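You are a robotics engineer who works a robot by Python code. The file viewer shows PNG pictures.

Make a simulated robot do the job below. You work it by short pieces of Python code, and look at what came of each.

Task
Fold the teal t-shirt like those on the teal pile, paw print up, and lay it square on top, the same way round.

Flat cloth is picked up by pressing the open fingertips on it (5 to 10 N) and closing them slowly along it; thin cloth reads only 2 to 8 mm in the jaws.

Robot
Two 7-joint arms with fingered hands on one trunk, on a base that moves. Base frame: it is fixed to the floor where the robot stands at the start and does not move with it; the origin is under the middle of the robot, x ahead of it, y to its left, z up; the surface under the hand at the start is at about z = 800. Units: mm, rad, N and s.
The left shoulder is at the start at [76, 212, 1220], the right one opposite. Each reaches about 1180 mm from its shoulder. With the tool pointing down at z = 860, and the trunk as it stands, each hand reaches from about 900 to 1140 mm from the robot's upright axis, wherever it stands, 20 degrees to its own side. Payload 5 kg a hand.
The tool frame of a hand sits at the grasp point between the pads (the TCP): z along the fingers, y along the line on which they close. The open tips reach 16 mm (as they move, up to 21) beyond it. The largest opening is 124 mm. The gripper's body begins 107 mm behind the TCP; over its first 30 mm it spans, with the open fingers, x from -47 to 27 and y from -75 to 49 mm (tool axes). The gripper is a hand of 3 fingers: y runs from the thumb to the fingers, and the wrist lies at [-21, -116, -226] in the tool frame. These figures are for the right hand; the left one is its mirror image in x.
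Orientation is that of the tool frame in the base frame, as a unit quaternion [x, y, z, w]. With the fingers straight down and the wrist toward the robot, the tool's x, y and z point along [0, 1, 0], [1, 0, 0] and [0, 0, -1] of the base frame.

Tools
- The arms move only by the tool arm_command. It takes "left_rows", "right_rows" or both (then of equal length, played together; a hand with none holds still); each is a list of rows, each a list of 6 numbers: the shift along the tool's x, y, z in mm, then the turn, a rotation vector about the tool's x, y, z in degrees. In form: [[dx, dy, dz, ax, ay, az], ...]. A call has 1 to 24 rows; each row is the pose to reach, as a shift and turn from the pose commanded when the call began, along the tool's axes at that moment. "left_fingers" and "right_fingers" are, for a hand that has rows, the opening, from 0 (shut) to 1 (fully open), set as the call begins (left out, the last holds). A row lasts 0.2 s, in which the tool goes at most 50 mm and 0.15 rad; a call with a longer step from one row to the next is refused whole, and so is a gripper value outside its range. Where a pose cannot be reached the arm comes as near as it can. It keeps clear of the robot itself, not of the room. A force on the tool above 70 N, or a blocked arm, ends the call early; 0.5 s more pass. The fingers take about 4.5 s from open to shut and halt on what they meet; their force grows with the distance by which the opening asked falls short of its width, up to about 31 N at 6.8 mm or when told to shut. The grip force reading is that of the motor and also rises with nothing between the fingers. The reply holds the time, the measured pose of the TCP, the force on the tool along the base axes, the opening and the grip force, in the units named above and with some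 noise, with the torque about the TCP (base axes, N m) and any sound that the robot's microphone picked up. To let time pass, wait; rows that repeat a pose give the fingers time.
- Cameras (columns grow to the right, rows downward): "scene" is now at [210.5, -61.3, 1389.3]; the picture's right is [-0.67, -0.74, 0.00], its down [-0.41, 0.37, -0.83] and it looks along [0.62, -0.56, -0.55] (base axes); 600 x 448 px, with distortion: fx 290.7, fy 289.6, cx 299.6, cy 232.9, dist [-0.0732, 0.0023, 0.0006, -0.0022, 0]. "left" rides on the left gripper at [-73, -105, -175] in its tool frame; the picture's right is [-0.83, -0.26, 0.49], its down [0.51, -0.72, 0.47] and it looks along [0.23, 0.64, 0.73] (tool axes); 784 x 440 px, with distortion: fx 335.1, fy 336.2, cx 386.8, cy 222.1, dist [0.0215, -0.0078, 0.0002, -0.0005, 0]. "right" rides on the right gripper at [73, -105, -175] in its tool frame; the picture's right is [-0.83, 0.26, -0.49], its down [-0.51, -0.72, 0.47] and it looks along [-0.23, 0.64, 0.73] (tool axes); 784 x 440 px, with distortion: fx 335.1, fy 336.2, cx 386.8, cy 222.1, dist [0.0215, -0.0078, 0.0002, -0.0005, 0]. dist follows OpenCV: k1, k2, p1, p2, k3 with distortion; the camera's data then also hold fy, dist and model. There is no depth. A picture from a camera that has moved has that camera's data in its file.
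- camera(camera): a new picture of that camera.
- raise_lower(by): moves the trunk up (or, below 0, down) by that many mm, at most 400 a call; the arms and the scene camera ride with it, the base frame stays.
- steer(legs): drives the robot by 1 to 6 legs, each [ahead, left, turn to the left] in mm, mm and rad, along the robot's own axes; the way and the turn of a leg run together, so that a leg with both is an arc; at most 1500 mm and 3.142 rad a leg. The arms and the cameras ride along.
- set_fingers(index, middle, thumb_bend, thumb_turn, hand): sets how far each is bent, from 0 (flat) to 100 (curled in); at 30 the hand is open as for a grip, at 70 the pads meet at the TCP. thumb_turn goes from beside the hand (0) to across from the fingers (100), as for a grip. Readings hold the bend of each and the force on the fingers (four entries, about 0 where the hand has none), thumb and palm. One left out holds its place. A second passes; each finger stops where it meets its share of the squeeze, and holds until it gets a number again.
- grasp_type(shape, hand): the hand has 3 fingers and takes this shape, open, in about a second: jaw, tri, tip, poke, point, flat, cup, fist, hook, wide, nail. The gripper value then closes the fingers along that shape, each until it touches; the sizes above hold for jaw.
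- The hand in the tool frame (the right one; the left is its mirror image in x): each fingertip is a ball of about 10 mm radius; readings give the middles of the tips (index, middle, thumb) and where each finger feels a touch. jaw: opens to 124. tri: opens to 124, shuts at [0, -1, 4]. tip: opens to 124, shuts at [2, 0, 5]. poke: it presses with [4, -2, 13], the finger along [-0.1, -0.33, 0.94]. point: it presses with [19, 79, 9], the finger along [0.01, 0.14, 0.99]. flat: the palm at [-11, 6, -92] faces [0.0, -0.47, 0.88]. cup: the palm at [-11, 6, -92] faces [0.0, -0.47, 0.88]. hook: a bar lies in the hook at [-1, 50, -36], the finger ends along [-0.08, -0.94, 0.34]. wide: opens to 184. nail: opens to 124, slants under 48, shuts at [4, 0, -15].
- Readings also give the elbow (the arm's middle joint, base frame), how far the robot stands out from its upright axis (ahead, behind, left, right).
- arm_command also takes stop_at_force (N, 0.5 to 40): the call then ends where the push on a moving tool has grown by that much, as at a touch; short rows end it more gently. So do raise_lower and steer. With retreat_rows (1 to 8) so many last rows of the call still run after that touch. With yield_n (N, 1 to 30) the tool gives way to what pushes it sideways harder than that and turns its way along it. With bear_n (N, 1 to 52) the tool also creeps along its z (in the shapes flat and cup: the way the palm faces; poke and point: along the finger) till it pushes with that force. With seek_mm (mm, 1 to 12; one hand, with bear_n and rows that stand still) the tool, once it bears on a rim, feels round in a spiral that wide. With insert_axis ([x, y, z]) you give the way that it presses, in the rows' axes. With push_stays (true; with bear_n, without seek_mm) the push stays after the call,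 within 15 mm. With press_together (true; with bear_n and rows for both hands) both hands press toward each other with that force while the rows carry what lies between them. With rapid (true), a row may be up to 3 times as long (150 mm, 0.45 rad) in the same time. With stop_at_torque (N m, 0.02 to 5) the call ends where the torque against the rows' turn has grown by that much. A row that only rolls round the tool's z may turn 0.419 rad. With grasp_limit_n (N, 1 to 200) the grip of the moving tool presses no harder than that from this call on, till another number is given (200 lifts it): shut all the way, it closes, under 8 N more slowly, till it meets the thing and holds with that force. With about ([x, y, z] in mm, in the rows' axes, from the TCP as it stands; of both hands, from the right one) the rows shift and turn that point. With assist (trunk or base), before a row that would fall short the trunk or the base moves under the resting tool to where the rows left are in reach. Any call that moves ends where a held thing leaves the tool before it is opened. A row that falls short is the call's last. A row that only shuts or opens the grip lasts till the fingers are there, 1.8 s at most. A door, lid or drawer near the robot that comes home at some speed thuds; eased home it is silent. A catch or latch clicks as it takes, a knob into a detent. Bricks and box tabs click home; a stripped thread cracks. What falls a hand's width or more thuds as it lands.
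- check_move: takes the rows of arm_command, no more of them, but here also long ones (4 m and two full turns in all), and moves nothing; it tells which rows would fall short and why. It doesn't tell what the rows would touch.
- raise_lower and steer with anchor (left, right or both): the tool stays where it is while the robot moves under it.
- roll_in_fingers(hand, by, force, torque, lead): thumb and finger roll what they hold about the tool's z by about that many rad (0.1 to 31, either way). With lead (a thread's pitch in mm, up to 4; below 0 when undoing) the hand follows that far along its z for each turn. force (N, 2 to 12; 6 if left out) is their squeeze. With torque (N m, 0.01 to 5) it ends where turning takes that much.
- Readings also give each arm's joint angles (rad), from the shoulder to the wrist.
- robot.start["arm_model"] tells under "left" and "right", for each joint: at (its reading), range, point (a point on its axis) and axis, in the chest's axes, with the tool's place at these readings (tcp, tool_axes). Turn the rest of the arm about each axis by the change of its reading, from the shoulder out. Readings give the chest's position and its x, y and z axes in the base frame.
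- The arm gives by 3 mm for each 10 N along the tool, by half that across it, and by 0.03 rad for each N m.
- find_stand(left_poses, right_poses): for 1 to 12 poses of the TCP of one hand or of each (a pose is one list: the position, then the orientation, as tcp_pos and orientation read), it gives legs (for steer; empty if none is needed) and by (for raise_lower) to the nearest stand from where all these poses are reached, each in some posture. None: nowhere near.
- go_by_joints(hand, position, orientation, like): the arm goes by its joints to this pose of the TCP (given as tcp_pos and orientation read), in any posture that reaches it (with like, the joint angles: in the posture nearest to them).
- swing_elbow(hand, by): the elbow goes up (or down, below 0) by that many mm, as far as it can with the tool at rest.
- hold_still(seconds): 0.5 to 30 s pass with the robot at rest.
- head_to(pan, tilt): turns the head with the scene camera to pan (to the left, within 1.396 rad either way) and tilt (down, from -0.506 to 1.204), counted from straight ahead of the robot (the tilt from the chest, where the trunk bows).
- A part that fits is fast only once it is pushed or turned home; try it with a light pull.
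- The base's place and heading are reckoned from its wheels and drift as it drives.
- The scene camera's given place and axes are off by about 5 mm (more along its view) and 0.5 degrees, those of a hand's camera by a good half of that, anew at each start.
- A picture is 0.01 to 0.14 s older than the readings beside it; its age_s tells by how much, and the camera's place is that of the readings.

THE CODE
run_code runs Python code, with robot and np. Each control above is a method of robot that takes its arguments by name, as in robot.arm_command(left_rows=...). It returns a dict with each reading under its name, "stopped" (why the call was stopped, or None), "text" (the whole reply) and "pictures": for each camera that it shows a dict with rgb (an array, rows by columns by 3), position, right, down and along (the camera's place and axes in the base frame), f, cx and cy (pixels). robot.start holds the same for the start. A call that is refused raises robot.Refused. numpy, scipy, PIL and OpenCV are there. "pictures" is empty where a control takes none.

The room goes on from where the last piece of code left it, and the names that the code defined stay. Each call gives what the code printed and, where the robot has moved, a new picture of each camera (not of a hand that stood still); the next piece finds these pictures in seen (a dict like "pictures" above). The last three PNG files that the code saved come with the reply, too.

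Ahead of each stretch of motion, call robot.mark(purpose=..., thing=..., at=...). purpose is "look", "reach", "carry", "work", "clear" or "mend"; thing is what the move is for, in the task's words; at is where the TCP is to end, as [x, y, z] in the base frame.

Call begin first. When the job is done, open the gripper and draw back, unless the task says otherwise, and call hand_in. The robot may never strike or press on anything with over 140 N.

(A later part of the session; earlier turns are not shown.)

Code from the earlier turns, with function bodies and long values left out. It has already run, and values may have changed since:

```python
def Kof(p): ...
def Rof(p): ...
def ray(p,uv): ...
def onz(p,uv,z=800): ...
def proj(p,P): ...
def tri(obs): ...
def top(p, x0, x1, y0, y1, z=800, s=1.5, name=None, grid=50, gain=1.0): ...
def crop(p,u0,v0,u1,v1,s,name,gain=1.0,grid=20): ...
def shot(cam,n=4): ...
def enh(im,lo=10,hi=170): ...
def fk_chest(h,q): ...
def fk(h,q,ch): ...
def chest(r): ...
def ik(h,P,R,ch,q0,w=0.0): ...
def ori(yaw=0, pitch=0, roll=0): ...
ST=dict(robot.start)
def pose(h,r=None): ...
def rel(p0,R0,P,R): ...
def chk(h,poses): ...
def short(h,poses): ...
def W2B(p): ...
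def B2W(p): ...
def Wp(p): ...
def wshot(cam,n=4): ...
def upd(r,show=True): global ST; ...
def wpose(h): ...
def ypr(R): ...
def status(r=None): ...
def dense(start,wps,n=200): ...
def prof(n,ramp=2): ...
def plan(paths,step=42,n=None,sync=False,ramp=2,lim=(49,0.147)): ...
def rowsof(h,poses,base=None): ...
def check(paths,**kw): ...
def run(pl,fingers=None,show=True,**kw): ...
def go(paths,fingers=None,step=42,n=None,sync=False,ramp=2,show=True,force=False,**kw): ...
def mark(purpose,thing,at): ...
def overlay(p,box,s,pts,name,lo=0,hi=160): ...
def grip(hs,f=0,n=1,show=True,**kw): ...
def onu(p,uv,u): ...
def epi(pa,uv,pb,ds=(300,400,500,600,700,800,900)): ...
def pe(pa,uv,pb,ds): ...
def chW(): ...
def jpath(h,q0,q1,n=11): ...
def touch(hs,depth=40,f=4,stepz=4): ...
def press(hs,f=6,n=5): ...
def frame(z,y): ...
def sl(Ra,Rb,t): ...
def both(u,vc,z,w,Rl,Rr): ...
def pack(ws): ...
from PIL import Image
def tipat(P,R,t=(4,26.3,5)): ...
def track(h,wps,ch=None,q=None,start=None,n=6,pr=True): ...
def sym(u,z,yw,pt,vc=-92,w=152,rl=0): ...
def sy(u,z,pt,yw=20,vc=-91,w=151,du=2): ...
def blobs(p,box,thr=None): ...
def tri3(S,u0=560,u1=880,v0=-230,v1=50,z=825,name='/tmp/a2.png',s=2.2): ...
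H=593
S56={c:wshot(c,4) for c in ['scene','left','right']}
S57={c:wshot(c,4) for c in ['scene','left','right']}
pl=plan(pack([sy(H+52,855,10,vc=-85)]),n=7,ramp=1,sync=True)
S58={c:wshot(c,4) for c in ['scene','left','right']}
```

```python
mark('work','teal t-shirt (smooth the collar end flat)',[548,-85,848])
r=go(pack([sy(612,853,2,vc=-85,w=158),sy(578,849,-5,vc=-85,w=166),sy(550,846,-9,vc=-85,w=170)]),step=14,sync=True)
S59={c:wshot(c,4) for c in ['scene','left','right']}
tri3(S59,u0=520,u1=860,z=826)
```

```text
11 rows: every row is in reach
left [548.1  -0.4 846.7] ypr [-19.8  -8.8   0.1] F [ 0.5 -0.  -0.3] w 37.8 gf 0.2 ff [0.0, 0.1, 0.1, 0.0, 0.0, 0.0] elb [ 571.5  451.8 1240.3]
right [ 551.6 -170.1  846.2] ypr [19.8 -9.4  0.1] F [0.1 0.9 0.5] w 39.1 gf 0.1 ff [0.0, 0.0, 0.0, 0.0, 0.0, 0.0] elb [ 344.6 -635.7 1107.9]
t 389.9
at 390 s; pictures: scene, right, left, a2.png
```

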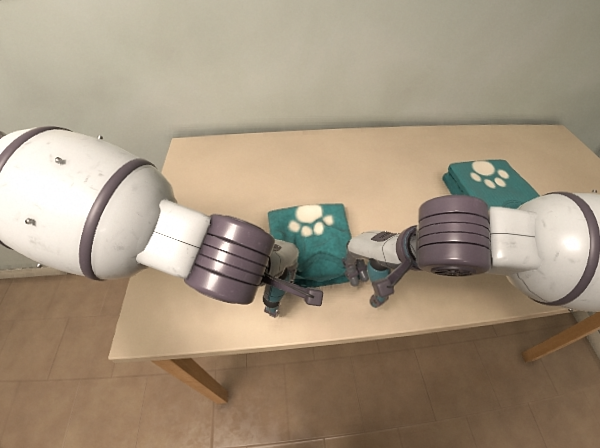

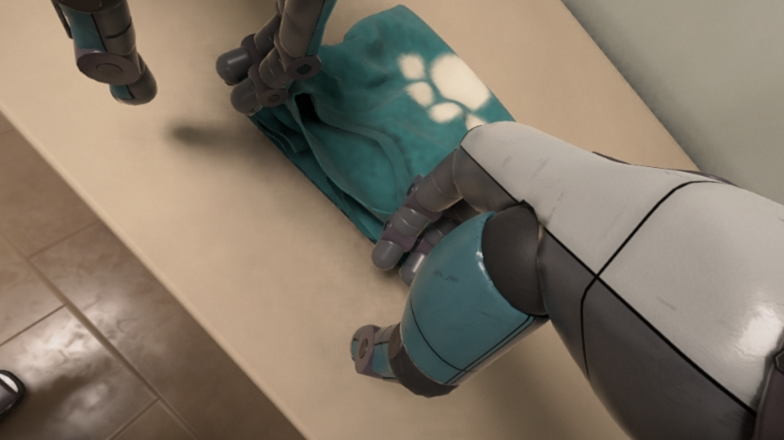

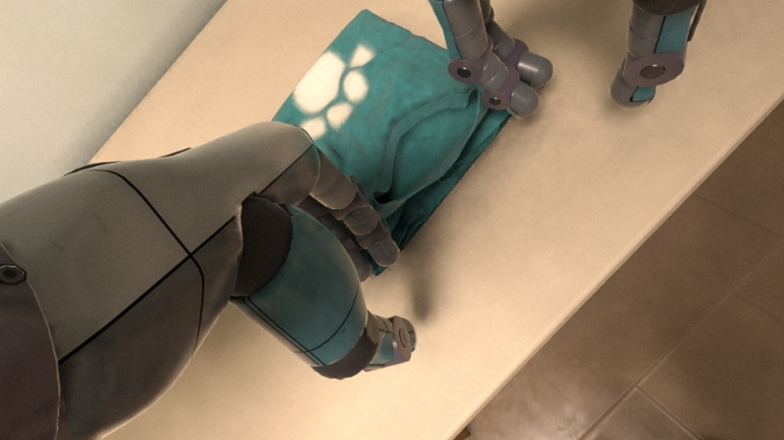

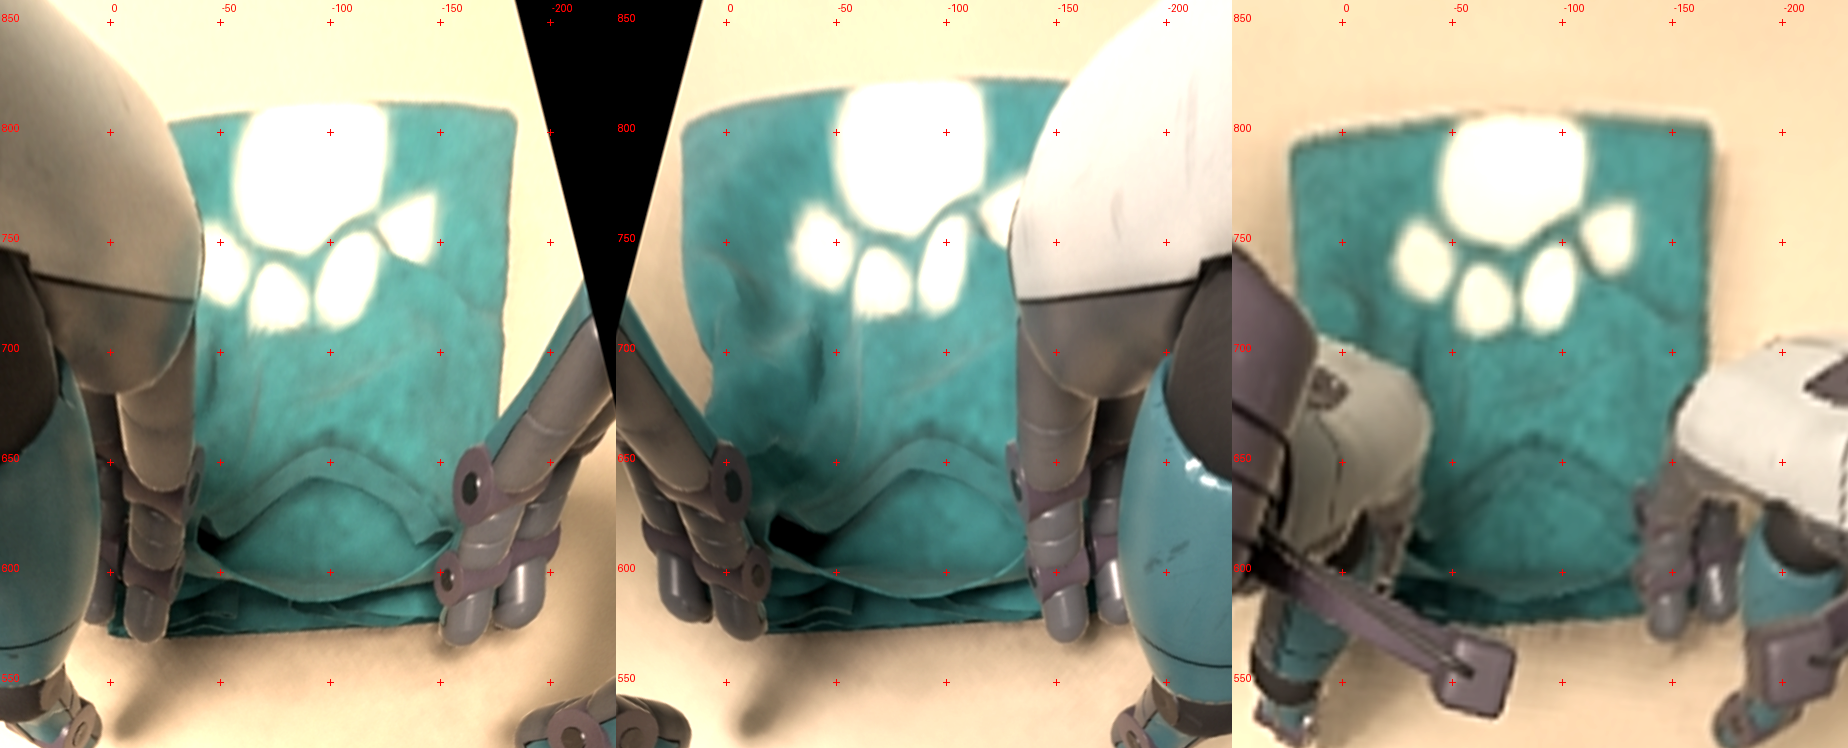

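```python
def sp(u,z,pt,yw,rl,vc=-81,w=140,ang=0):
    a=np.radians(ang); d=np.array([-np.sin(a),np.cos(a),0])*w/2; c=np.array([u,vc,z],float)
    return (c+d,ori(-yw+ang,pt,-rl)),(c-d,ori(yw+ang,pt,rl))
for pt,yw,rl in [(-9,20,0),(-20,15,8),(-35,10,14),(-35,5,14),(-30,10,12),(-10,18,5)]:
    (pl_,Rl),(pr_,Rr)=sp(800,850,pt,yw,rl)
    cam=pr_+Rr@np.array([73,-105,-175]); 
    tips=[(Rr@np.array(t)).round() for t in ([8,36,5],[-16,35,5],[0,-36,3.5])]
    print(pt,yw,rl,'cam gap',round(2*(-81-cam[1])),'tips',tips,'wrist',(Rr@np.array([-21,-116,-226])).round())
ws=[sp(545,885,-10,20,0,w=170),sp(660,925,-15,17,6,w=160),sp(800,885,-33,8,14),sp(787,837,-33,8,14),sp(690,1115,-12,16,7),sp(885,900,-35,8,14)]
P_=pack(ws)
for h in P_: track(h,P_[h])
```

```text
-9 20 0 cam gap 55 tips [array([ 30.,  19., -11.]), array([ 37.,  -3., -10.]), array([-34., -12.,   2.])] wrist [-67. -47. 241.]
-20 15 8 cam gap 66 tips [array([ 29.,  17., -16.]), array([ 33.,  -7., -19.]), array([-34.,  -9.,   9.])] wrist [-19. -59. 247.]
-35 10 14 cam gap 76 tips [array([ 26.,  14., -23.]), array([ 26., -10., -27.]), array([-31.,  -5.,  18.])] wrist [ 40. -69. 242.]
-35 5 14 cam gap 79 tips [array([ 27.,  11., -23.]), array([ 25., -12., -27.]), array([-31.,  -2.,  18.])] wrist [ 34. -72. 242.]
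-30 10 12 cam gap 70 tips [array([ 28.,  14., -21.]), array([ 28., -10., -25.]), array([-33.,  -5.,  15.])] wrist [ 19. -65. 246.]
-10 18 5 cam gap 75 tips [array([ 30.,  19., -10.]), array([ 37.,  -4., -12.]), array([-34., -11.,   3.])] wrist [-59. -62. 240.]
left [545.   4. 885.] [-20. -10.   0.] err 0.0 margin [0.7 1.  0.6 0.1 2.  0.8 1.3] elb [ 563.  461. 1271.]
left [660.  -1. 925.] [-17. -15.  -6.] err 0.0 margin [0.7 1.1 0.6 0.3 1.6 0.9 1.6] elb [ 549.  478. 1290.]
left [800. -11. 885.] [ -8. -33. -14.] err 0.0 margin [0.8 0.9 0.7 0.9 1.2 0.9 2. ] elb [ 589.  418. 1233.]
left [787. -11. 837.] [ -8. -33. -14.] err 0.0 margin [0.9 0.9 0.7 0.9 1.2 0.9 1.9] elb [ 590.  418. 1211.]
left [ 690.  -11. 1115.] [-16. -12.  -7.] err 0.0 margin [0.5 1.1 0.8 0.4 1.3 0.8 1.8] elb [ 521.  481. 1374.]
left [885. -11. 900.] [ -8. -35. -14.] err 0.0 margin [0.9 0.8 0.8 1.2 1.1 0.8 2.2] elb [ 611.  364. 1221.]
right [ 545. -166.  885.] [ 20. -10.   0.] err 18.2 margin [1.4 1.4 1.2 0.  1.9 0.7 2. ] elb [ 360. -631. 1118.]
right [ 660. -161.  925.] [ 17. -15.   6.] err 0.0 margin [1.3 1.4 1.3 0.3 1.7 0.6 2.1] elb [ 408. -606. 1126.]
right [ 800. -151.  885.] [  8. -33.  14.] err 0.0 margin [1.2 1.2 1.3 0.9 1.4 0.5 2.2] elb [ 501. -519. 1100.]
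right [ 787. -151.  837.] [  8. -33.  14.] err 0.0 margin [1.3 1.2 1.3 0.9 1.5 0.6 2.2] elb [ 490. -523. 1080.]
right [ 690. -151. 1115.] [ 16. -12.   7.] err 0.0 margin [1.  1.4 1.5 0.4 1.4 0.4 2.1] elb [ 452. -584. 1195.]
right [ 885. -151.  900.] [  8. -35.  14.] err 0.0 margin [1.2 1.  1.3 1.2 1.4 0.5 2.4] elb [ 550. -459. 1111.]
at 390 s; pictures: none, as the robot has not moved
```

```python
mark('reach','folded edge of the teal t-shirt',[790,-81,838])
ws=[sp(556,878,-13,20,1,vc=-85,w=170),sp(660,928,-19,16,6,vc=-83,w=162),sp(797,892,-31,9,13,w=150)]
r=go(pack(ws),fingers={'left':0.42,'right':0.42},step=34,sync=True)
S60={c:wshot(c,5) for c in ['scene','left','right']}
tri3(S60,u0=540,u1=880,z=826)
enh(crop(S60['scene'],240,170,390,310,7,None),5,190).save('/tmp/b.png')
```

```text
11 rows: every row is in reach
left [796.9  -6.7 890.5] ypr [ -9.5 -31.4 -13. ] F [ 0.1  0.2 -0.2] w 50.2 gf 0.1 ff [0.0, 0.0, 0.0, 0.0, 0.1, 0.0] elb [ 587.5  421.9 1244. ]
right [ 797.6 -155.4  892.7] ypr [  9.3 -31.   13.2] F [-1.7  1.4  0. ] w 51.1 gf 0.0 ff [0.1, 0.0, 0.1, 0.0, 0.0, 0.0] elb [ 497.3 -526.5 1107.8]
t 392.9
at 393 s; pictures: scene, right, left, a2.png, b.png
```

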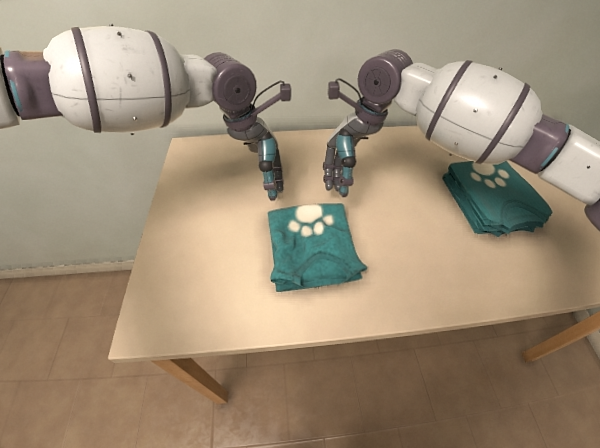

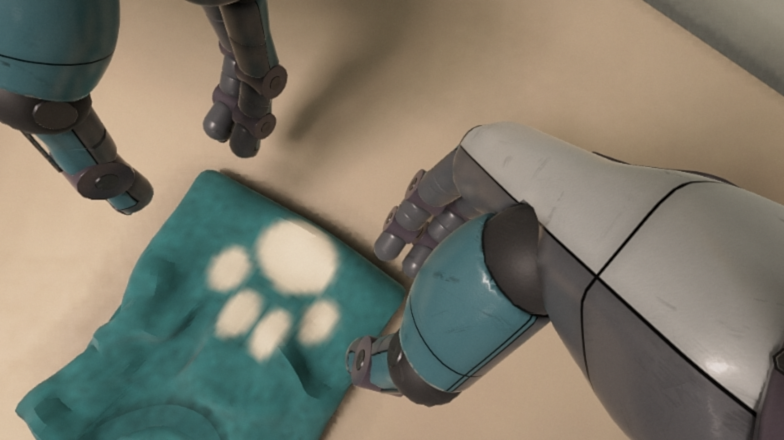

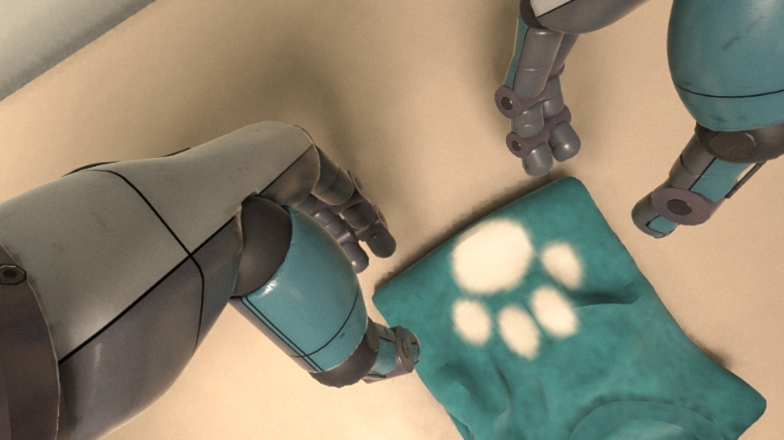

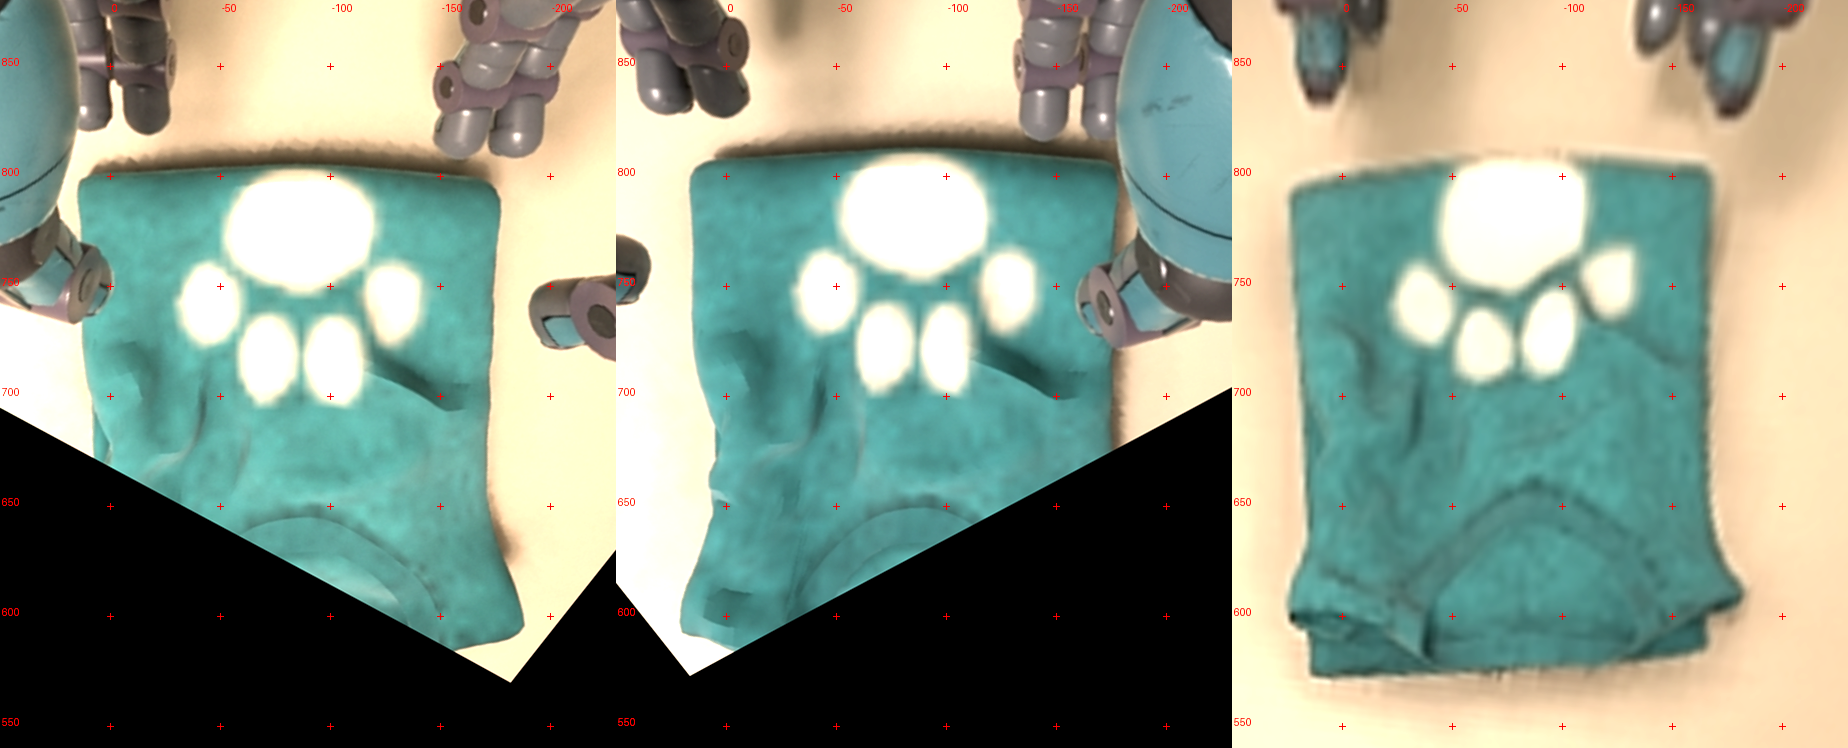

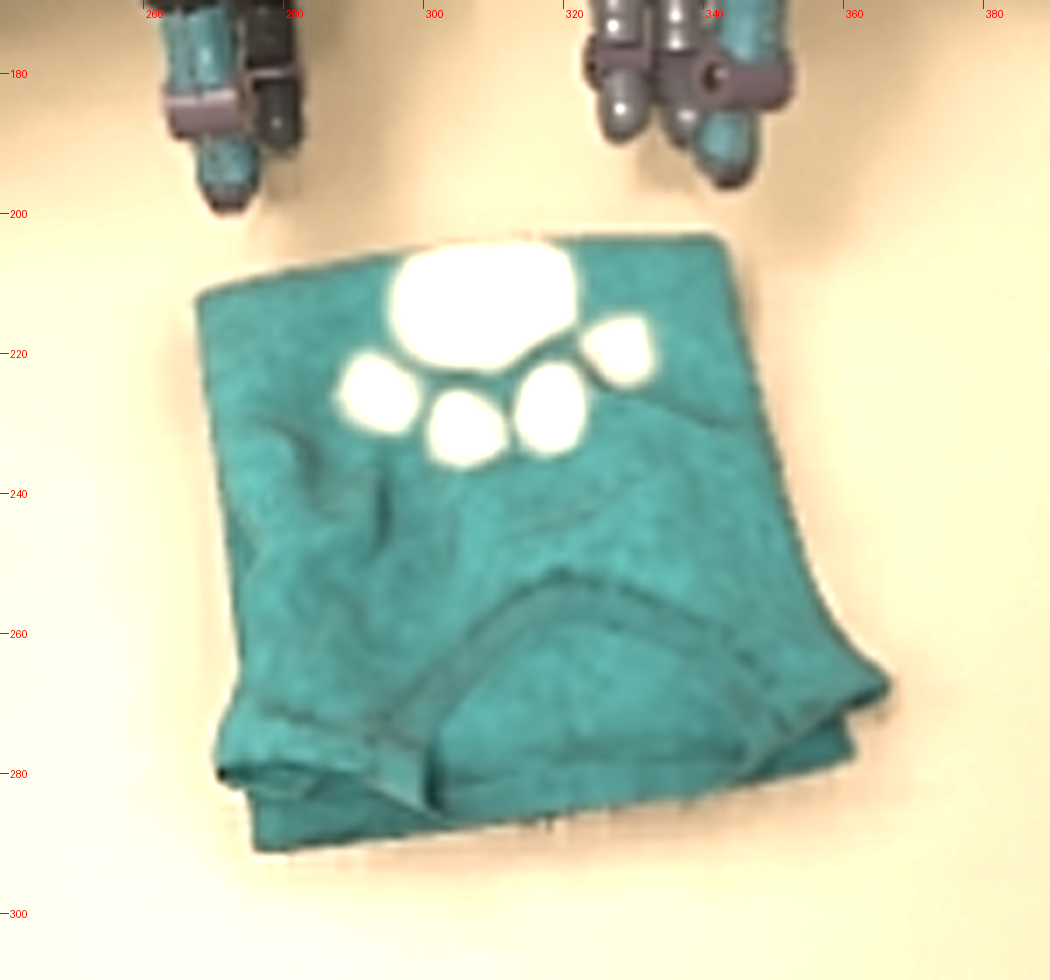

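```python
mark('reach','folded edge of the teal t-shirt',[792,-81,836])
Rl=ori(-8,-32,-13); Rr=ori(8,-37,14)
def fin(F,R,x): return (np.array(F,float)-R@np.array([x,31,5]),R)
L=fin([811,-18,819],Rl,4); Rt=fin([819.5,-145,819],Rr,-4)
print(L[0],Rt[0])
r=go({'left':[(L[0]+[6,2,22],Rl),L],'right':[(Rt[0]+[6,-2,22],Rr),Rt]},fingers={'left':0.33,'right':0.33},step=16,sync=True)
r=touch(['left','right'],depth=9,f=2.5,stepz=1.5)
for h in ('left','right'):
    p,R=wpose(h); print(h,[(p+R@np.array(t)).round() for t in ST[h+'_fingertips']])
S61={c:wshot(c,3) for c in ['scene','left','right']}
a=enh(crop(S61['left'],300,60,780,440,2,None),5,190); b=enh(crop(S61['right'],0,60,480,440,2,None),5,170)
W_=Image.new('RGB',(a.width*2,a.height)); W_.paste(a,(0,0)); W_.paste(b,(a.width,0)); W_.save('/tmp/a.png')
```

```text
[787.6 -17.5 840.3] [ 798.1 -145.3  842.3]
6 rows: every row is in reach
left [788.4 -17.9 840.3] ypr [ -7.6 -31.8 -12.9] F [-0.5  0.3 -0.2] w 41.5 gf 0.2 ff [0.1, 0.0, 0.0, 0.1, 0.1, 0.0] elb [ 593.2  411.6 1220.1]
right [ 798.1 -144.5  841.9] ypr [  7.7 -36.8  13.7] F [-1.3  1.4  0.4] w 40.3 gf 0.2 ff [0.0, 0.1, 0.0, 0.1, 0.1, 0.1] elb [ 509.1 -503.8 1085. ]
t 394.5
STOPPED: stopped in row 6 (right hand): the force on the tool changed by as much as was asked; the commanded pose now lies on the row's line, as far along as the tool got
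left [788.4 -17.6 835.7] ypr [ -7.6 -31.7 -13. ] F [-0.4  0.4  0.4] w 40.9 gf 0.1 ff [0.1, 0.6, 0.0, 0.0, 0.0, 0.0] elb [ 593.1  410.4 1216.9]
right [ 798.4 -144.7  838.3] ypr [  7.6 -36.7  13.6] F [-1.3  1.2  1.3] w 40.6 gf 0.0 ff [0.0, 0.9, 0.1, 0.0, 0.0, 0.1] elb [ 508.1 -503.8 1082.9]
t 396.1
left [array([811., -30., 817.]), array([812.,  -7., 813.]), array([761., -15., 850.])]
right [array([ 820., -133.,  818.]), array([ 819., -156.,  813.]), array([ 771., -148.,  855.])]
at 396 s; pictures: scene, right, left, a.png
```

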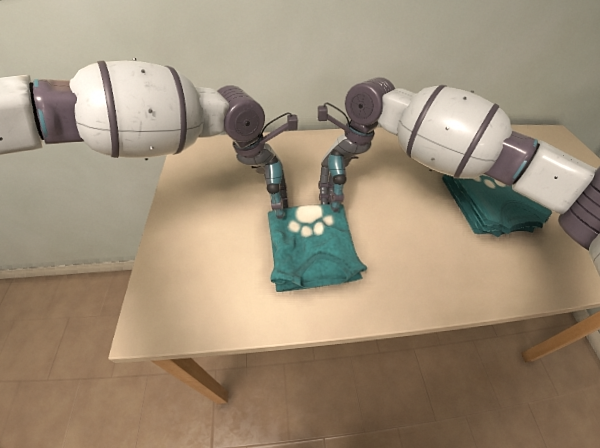

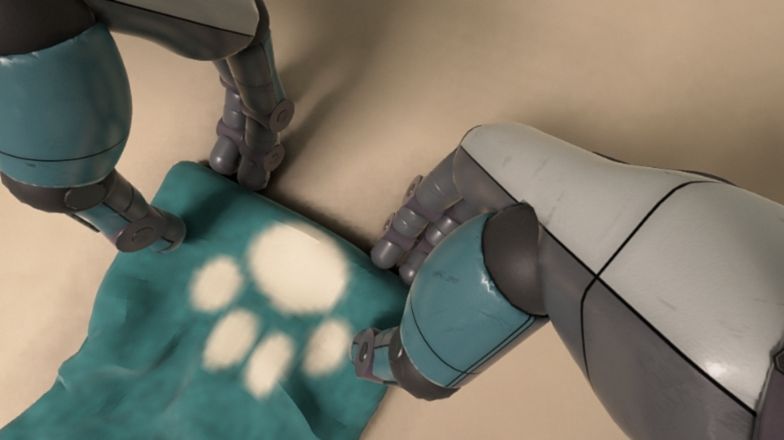

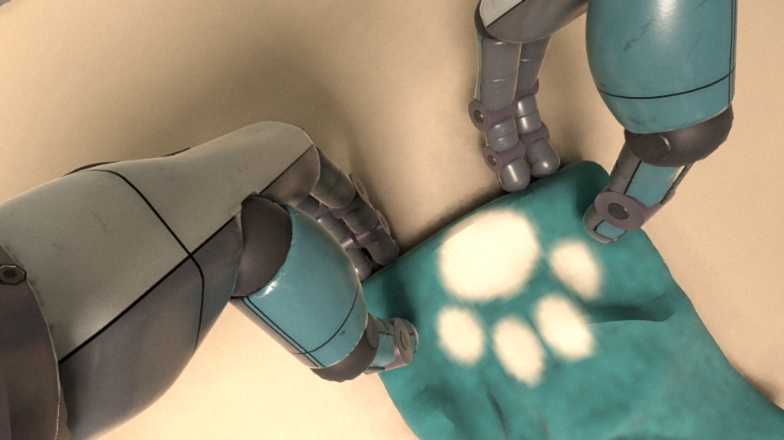

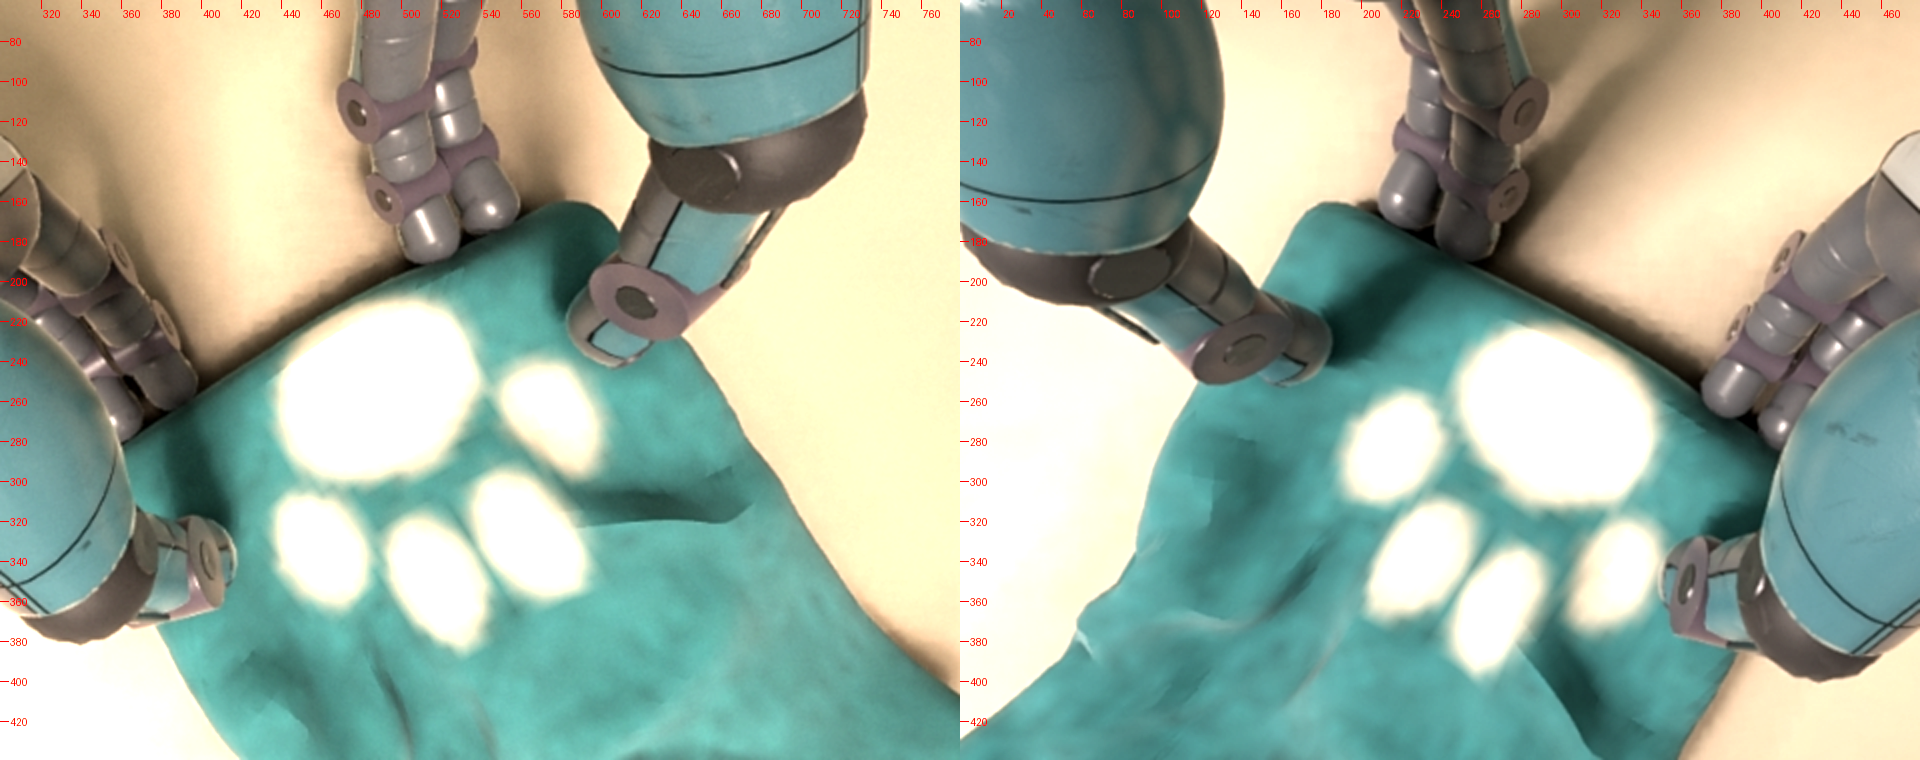

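```python
wl,wr=wpose('left'),wpose('right')
pl={h:[(w[0]+np.array([-4,0,-7.5])*min(1,(i+1)/8),w[1]) for i in range(10)] for h,w in (('left',wl),('right',wr))}
r=run(pl,fingers={'left':0,'right':0})
print(ST['left_fingertips'],ST['right_fingertips'])
S62={c:wshot(c,3) for c in ['scene','left','right']}
a=enh(crop(S62['left'],300,60,780,440,2,None),5,190); b=enh(crop(S62['right'],0,60,480,440,2,None),5,170)
W_=Image.new('RGB',(a.width*2,a.height)); W_.paste(a,(0,0)); W_.paste(b,(a.width,0)); W_.save('/tmp/a.png')
a=enh(top(S60['scene'],540,880,-230,50,z=826,s=2.4),5,200); b=enh(top(S62['scene'],540,880,-230,50,z=826,s=2.4),5,200)
W_=Image.new('RGB',(a.width*2,a.height)); W_.paste(a,(0,0)); W_.paste(b,(a.width,0)); W_.save('/tmp/b.png')
```

```text
left [784.2 -17.7 827.8] ypr [ -7.6 -31.8 -13.1] F [ 0.1 -0.7  0.3] w 0.0 gf 31.0 ff [0.0, 0.0, 0.0, 0.1, 0.0, 0.0] elb [ 593.   412.5 1212. ]
right [ 794.1 -144.6  830.3] ypr [  7.7 -36.8  13.7] F [-1.6  2.2  0.6] w 0.0 gf 30.5 ff [0.0, 0.0, 0.0, 0.0, 0.0, 0.0] elb [ 506.3 -505.2 1078.9]
t 398.6
[[-8.8, 2.7, 4.7], [18.2, 1.3, 5.5], [0.4, -14.7, 4.4]] [[10.1, 6.3, 5.8], [-15.9, 5.7, 5.6], [1.0, -12.5, 5.4]]
at 399 s; pictures: scene, right, left, a.png, b.png
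```

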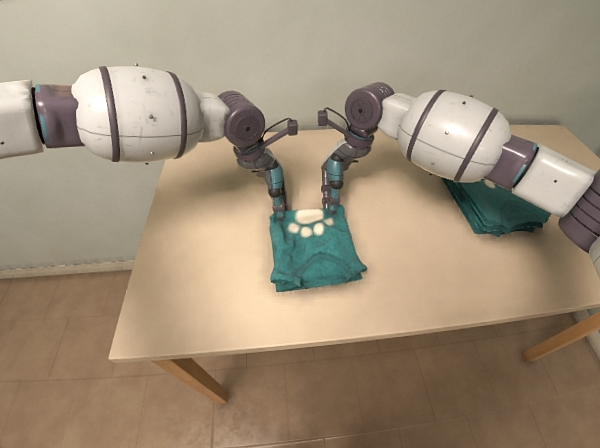

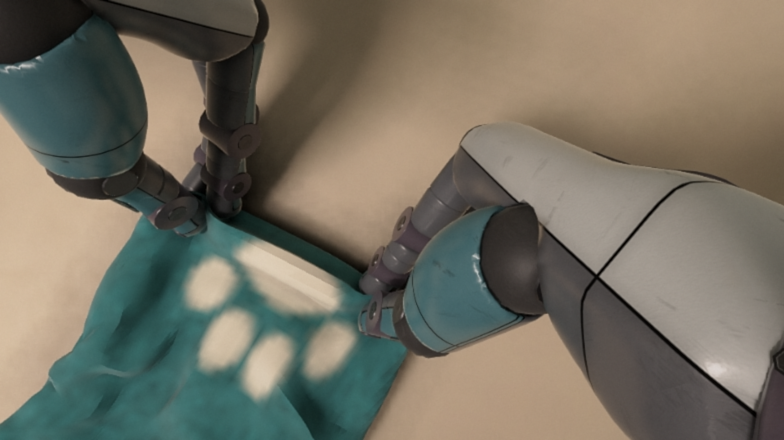

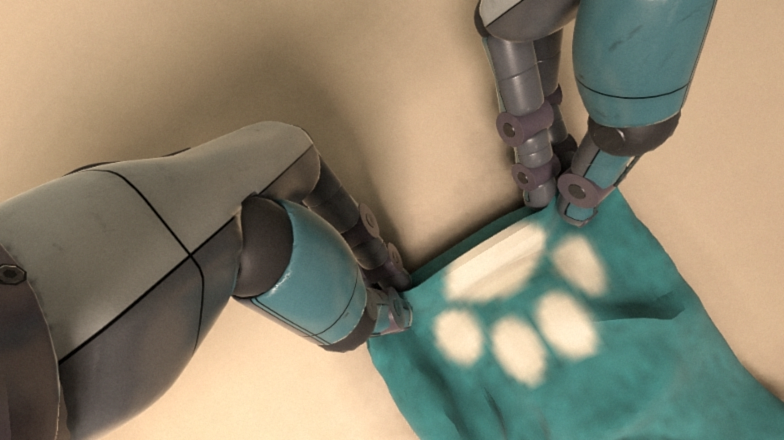

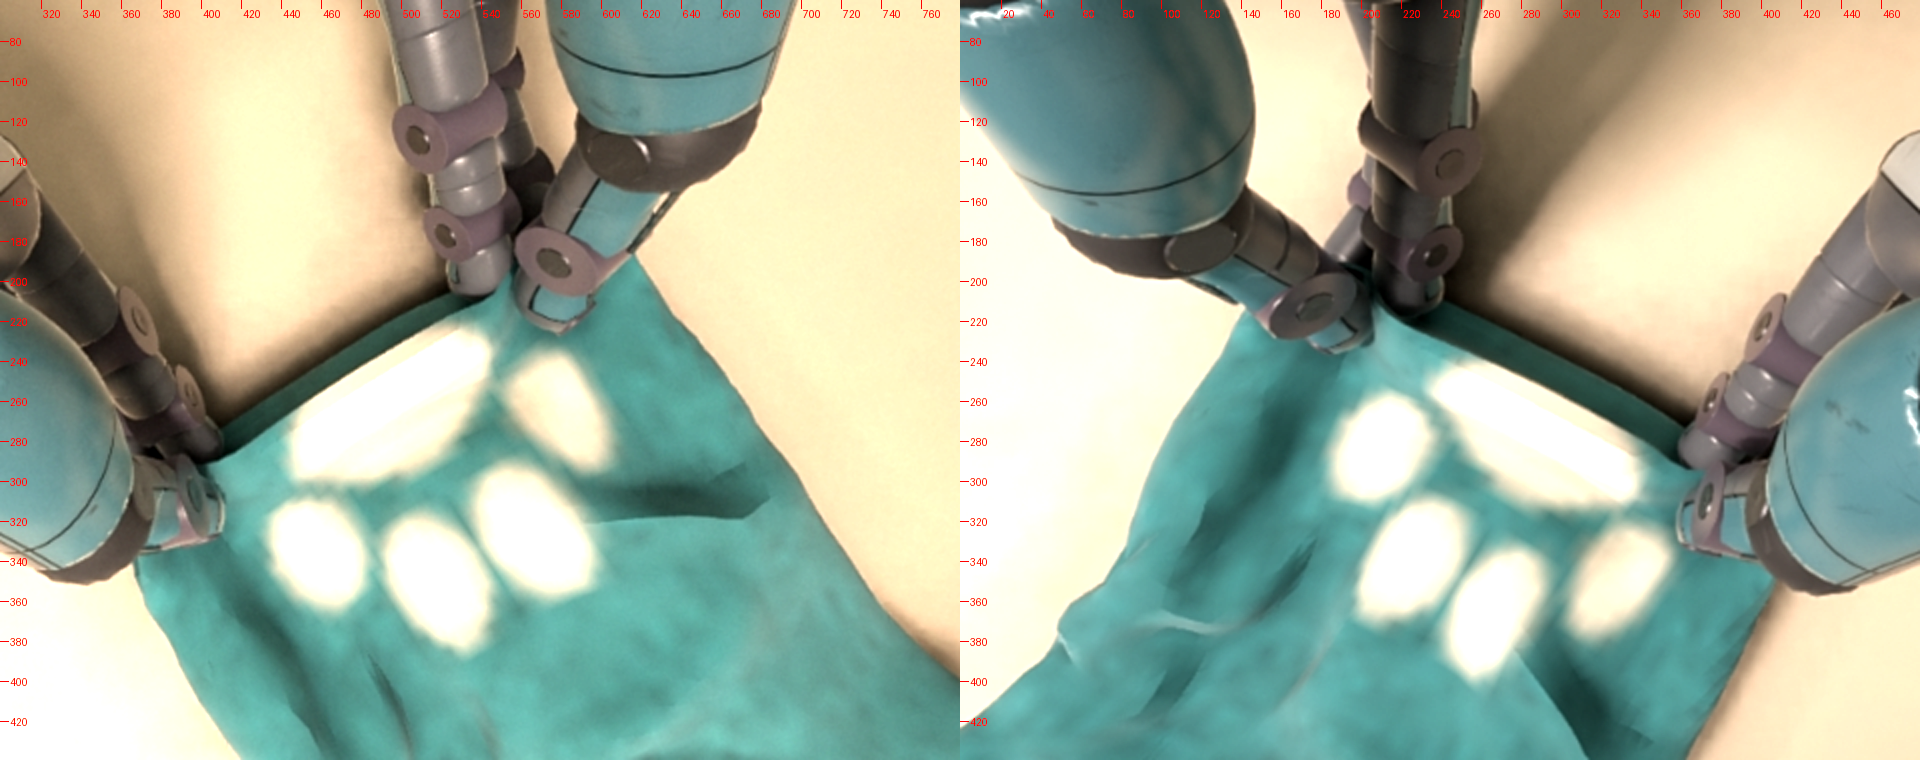

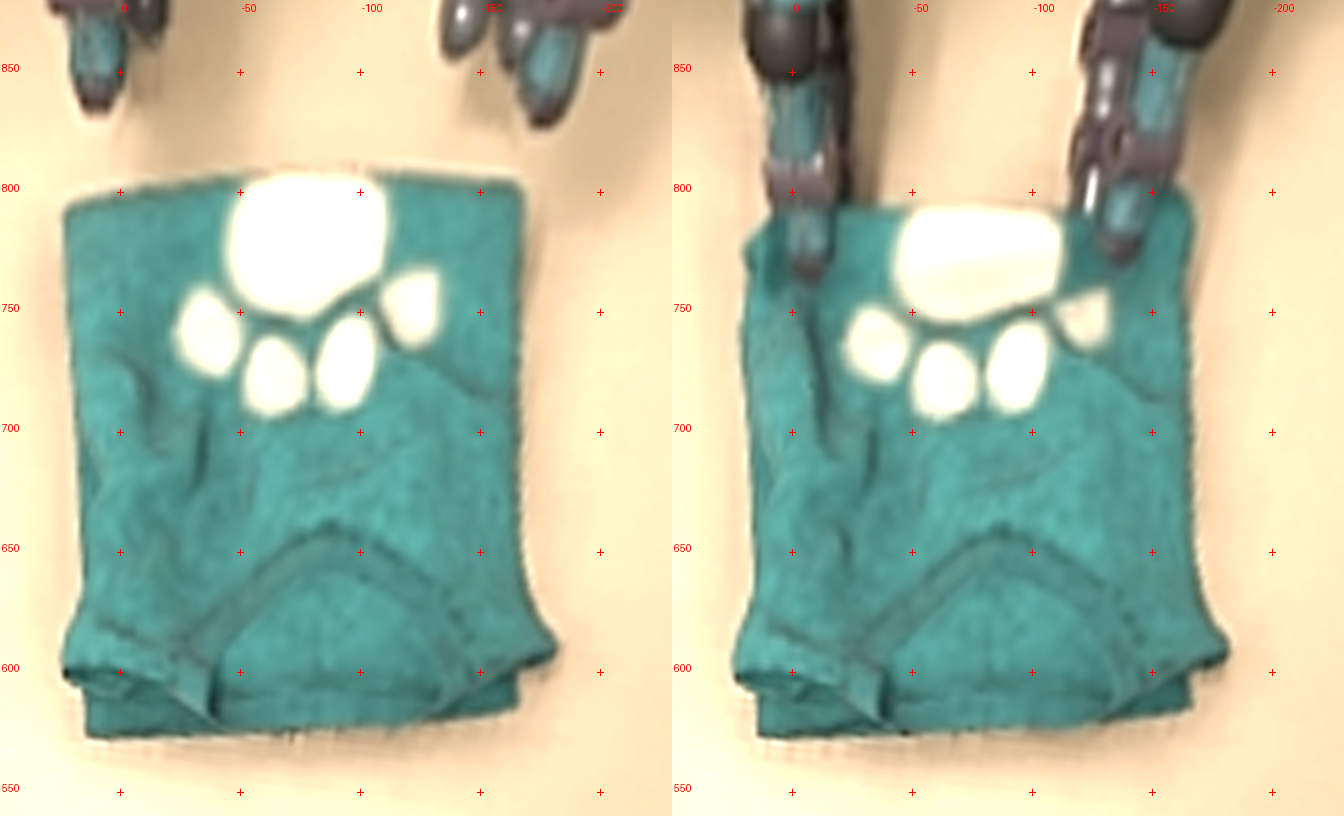

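```python
mark('carry','teal t-shirt',[785,-81,878])
wl,wr=wpose('left'),wpose('right')
r=go({'left':[(wl[0]+[-3,0,46],wl[1])],'right':[(wr[0]+[-3,0,46],wr[1])]},step=12,sync=True)
S63={c:wshot(c,4) for c in ['scene','left','right']}
a=enh(crop(S63['left'],300,60,780,440,2,None),5,170); b=enh(crop(S63['right'],0,60,480,440,2,None),5,150)
W_=Image.new('RGB',(a.width*2,a.height)); W_.paste(a,(0,0)); W_.paste(b,(a.width,0)); W_.save('/tmp/a.png')
enh(crop(S63['scene'],240,150,390,310,6,None),5,190).save('/tmp/b.png')
```

```text
6 rows: every row is in reach
left [781.6 -17.3 873.5] ypr [ -7.6 -31.7 -13. ] F [-0.5 -0.8 -0.9] w 0.0 gf 30.6 ff [0.0, 0.0, 0.1, 0.1, 0.0, 0.0] elb [ 589.1  418.9 1237.2]
right [ 790.9 -144.4  876.4] ypr [  7.7 -36.6  13.7] F [-1.5  1.7  0.1] w 0.0 gf 31.3 ff [0.0, 0.0, 0.1, 0.0, 0.0, 0.1] elb [ 506.8 -510.2 1096. ]
t 400.6
at 401 s; pictures: scene, right, left, a.png, b.png
```

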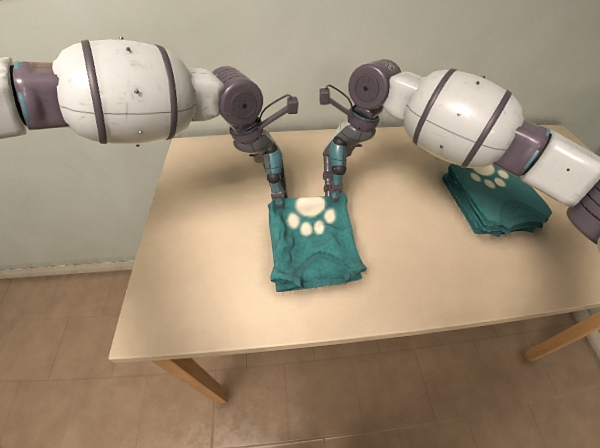

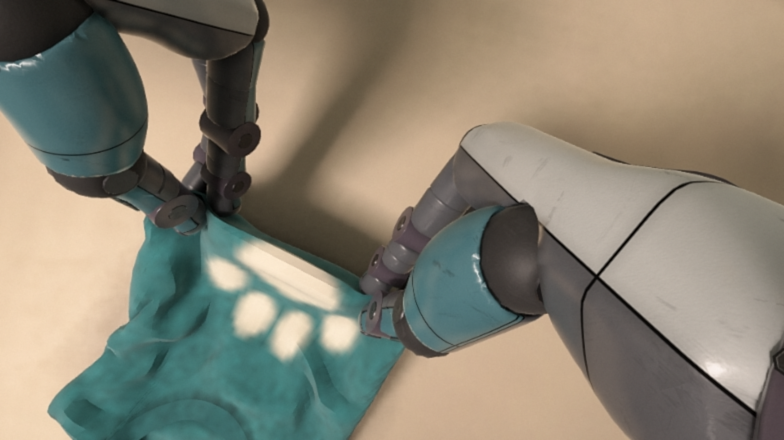

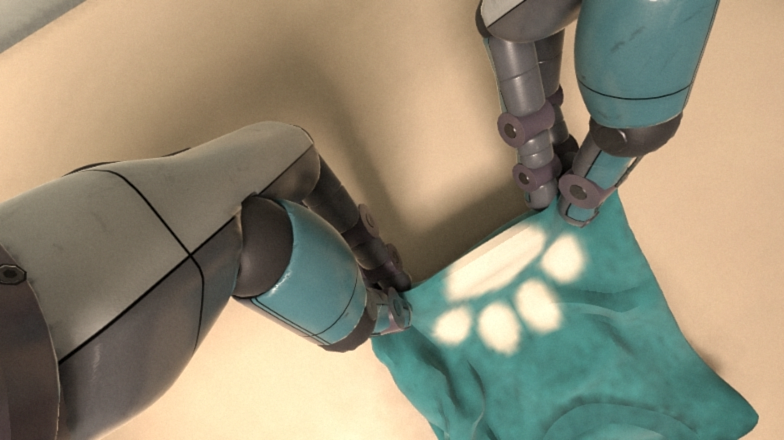

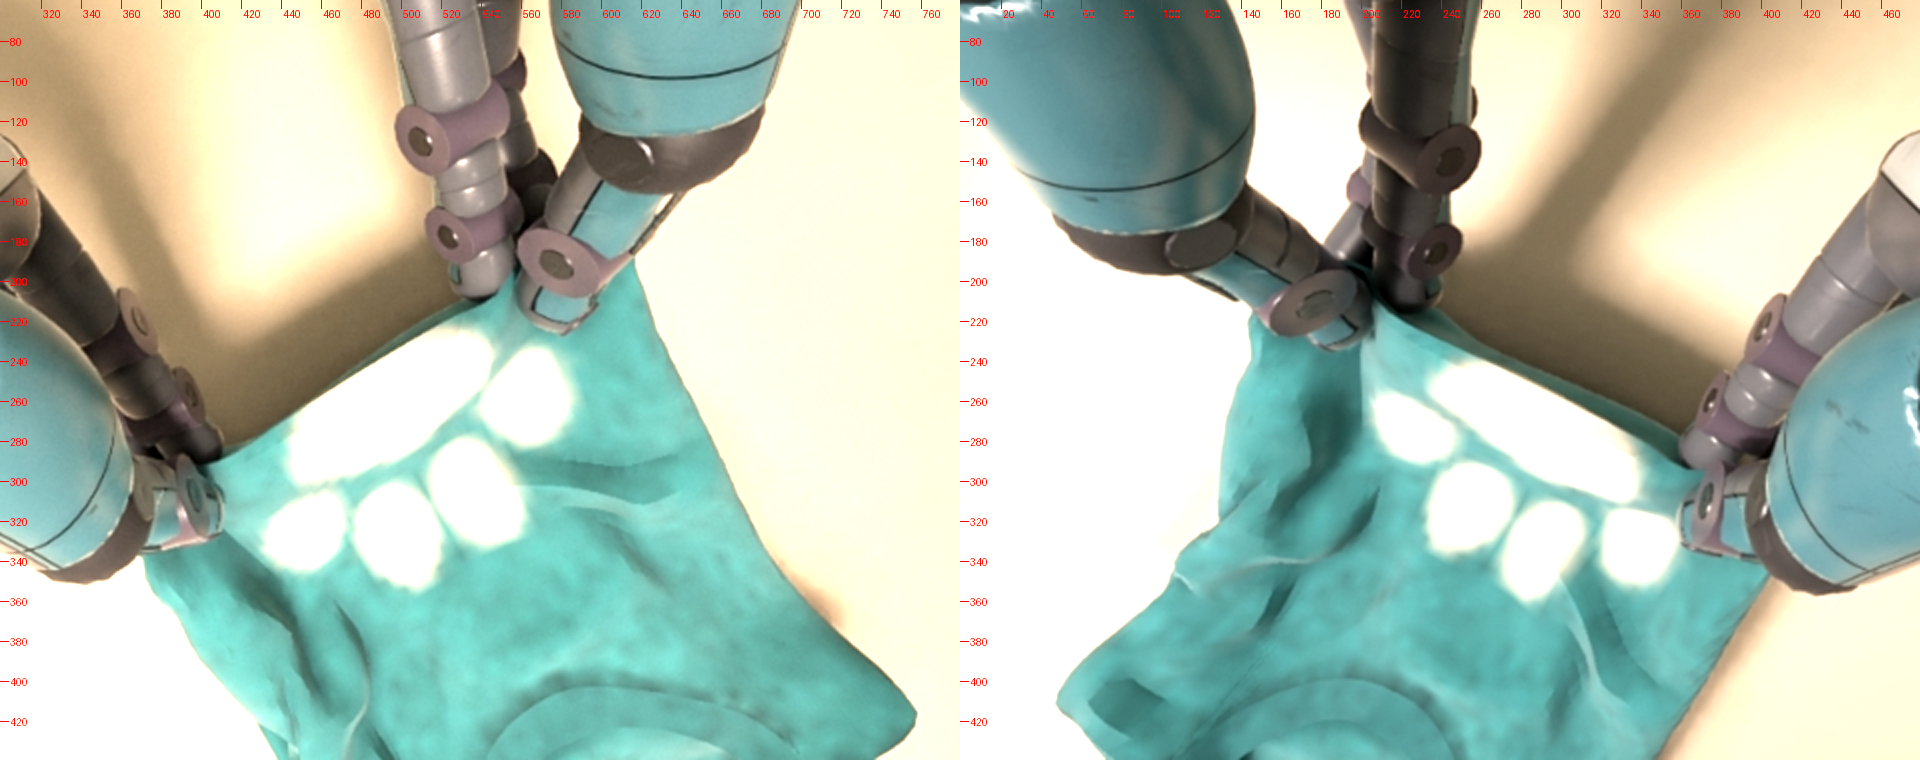

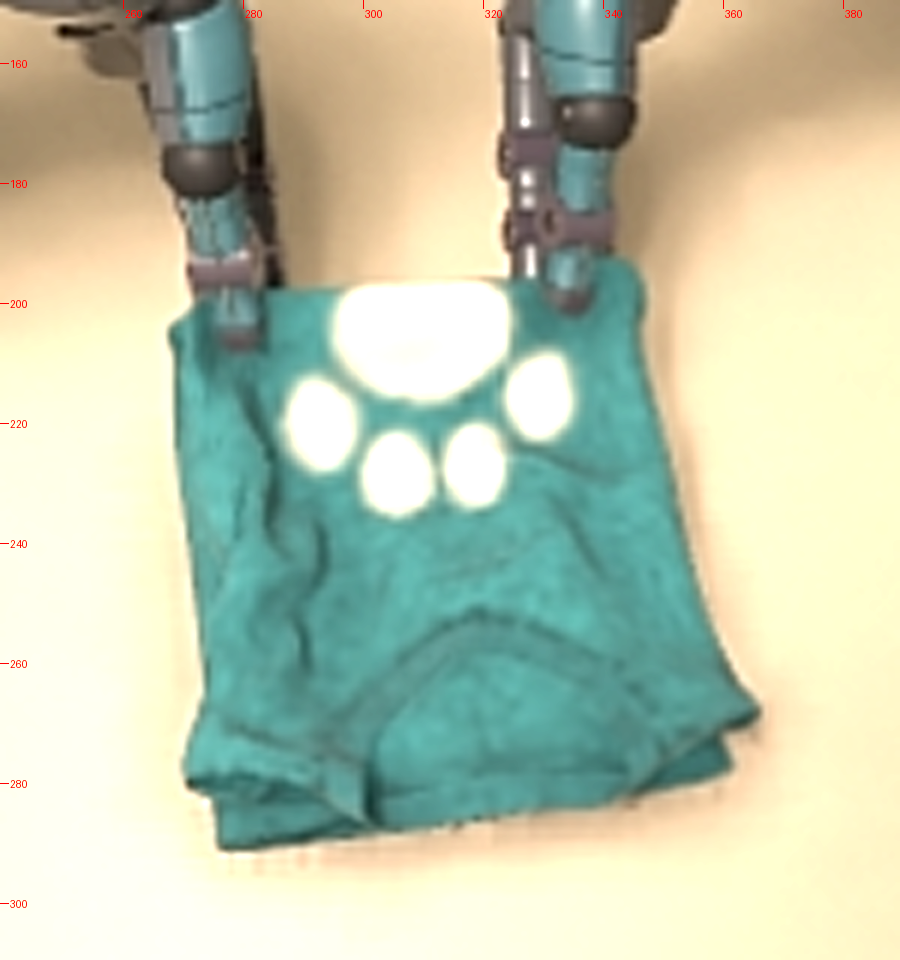

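```python
Image.fromarray(robot.start['pictures']['scene']['rgb']).resize((1200,896),Image.LANCZOS).save('/tmp/st.png')
def sq(u,z,pt,yw,rl,vc=-81,w=128,ang=0,du=4.5,dz=1.5,dp=2.5):
    a=np.radians(ang); dv=np.array([-np.sin(a),np.cos(a),0]); df=np.array([np.cos(a),np.sin(a),0]); c=np.array([u,vc,z],float)
    return (c+dv*w/2-df*du-[0,0,dz],ori(-yw+ang,pt+dp,-rl)),(c-dv*w/2+df*du+[0,0,dz],ori(yw+ang,pt-dp,rl))
mark('carry','teal t-shirt',[660,-81,1130])
ws=[sq(752,950,-30,9,13,du=3.5,dz=2),sq(705,1035,-24,11,12,du=2,dz=3),sq(660,1130,-18,13,11,du=1,dz=3)]
r=go(pack(ws),step=26,sync=True)
S64={c:wshot(c,4) for c in ['scene','left','right']}
enh(crop(S64['scene'],200,60,440,340,4,None),5,190).save('/tmp/b.png')
```

```text
14 rows: every row is in reach
left [ 659.8  -17.1 1128.1] ypr [-12.8 -15.8 -10.9] F [-0.4 -1.2 -0.8] w 0.0 gf 31.4 ff [0.1, 0.0, 0.1, 0.1, 0.0, 0.0] elb [ 515.   486.4 1381. ]
right [ 662.4 -145.4 1134.1] ypr [ 12.9 -20.7  11. ] F [-0.7  2.3  0.3] w 0.0 gf 30.8 ff [0.0, 0.0, 0.1, 0.1, 0.0, 0.0] elb [ 460.6 -577.3 1204. ]
t 403.8
at 406 s; pictures: scene, right, left, st.png, b.png
```

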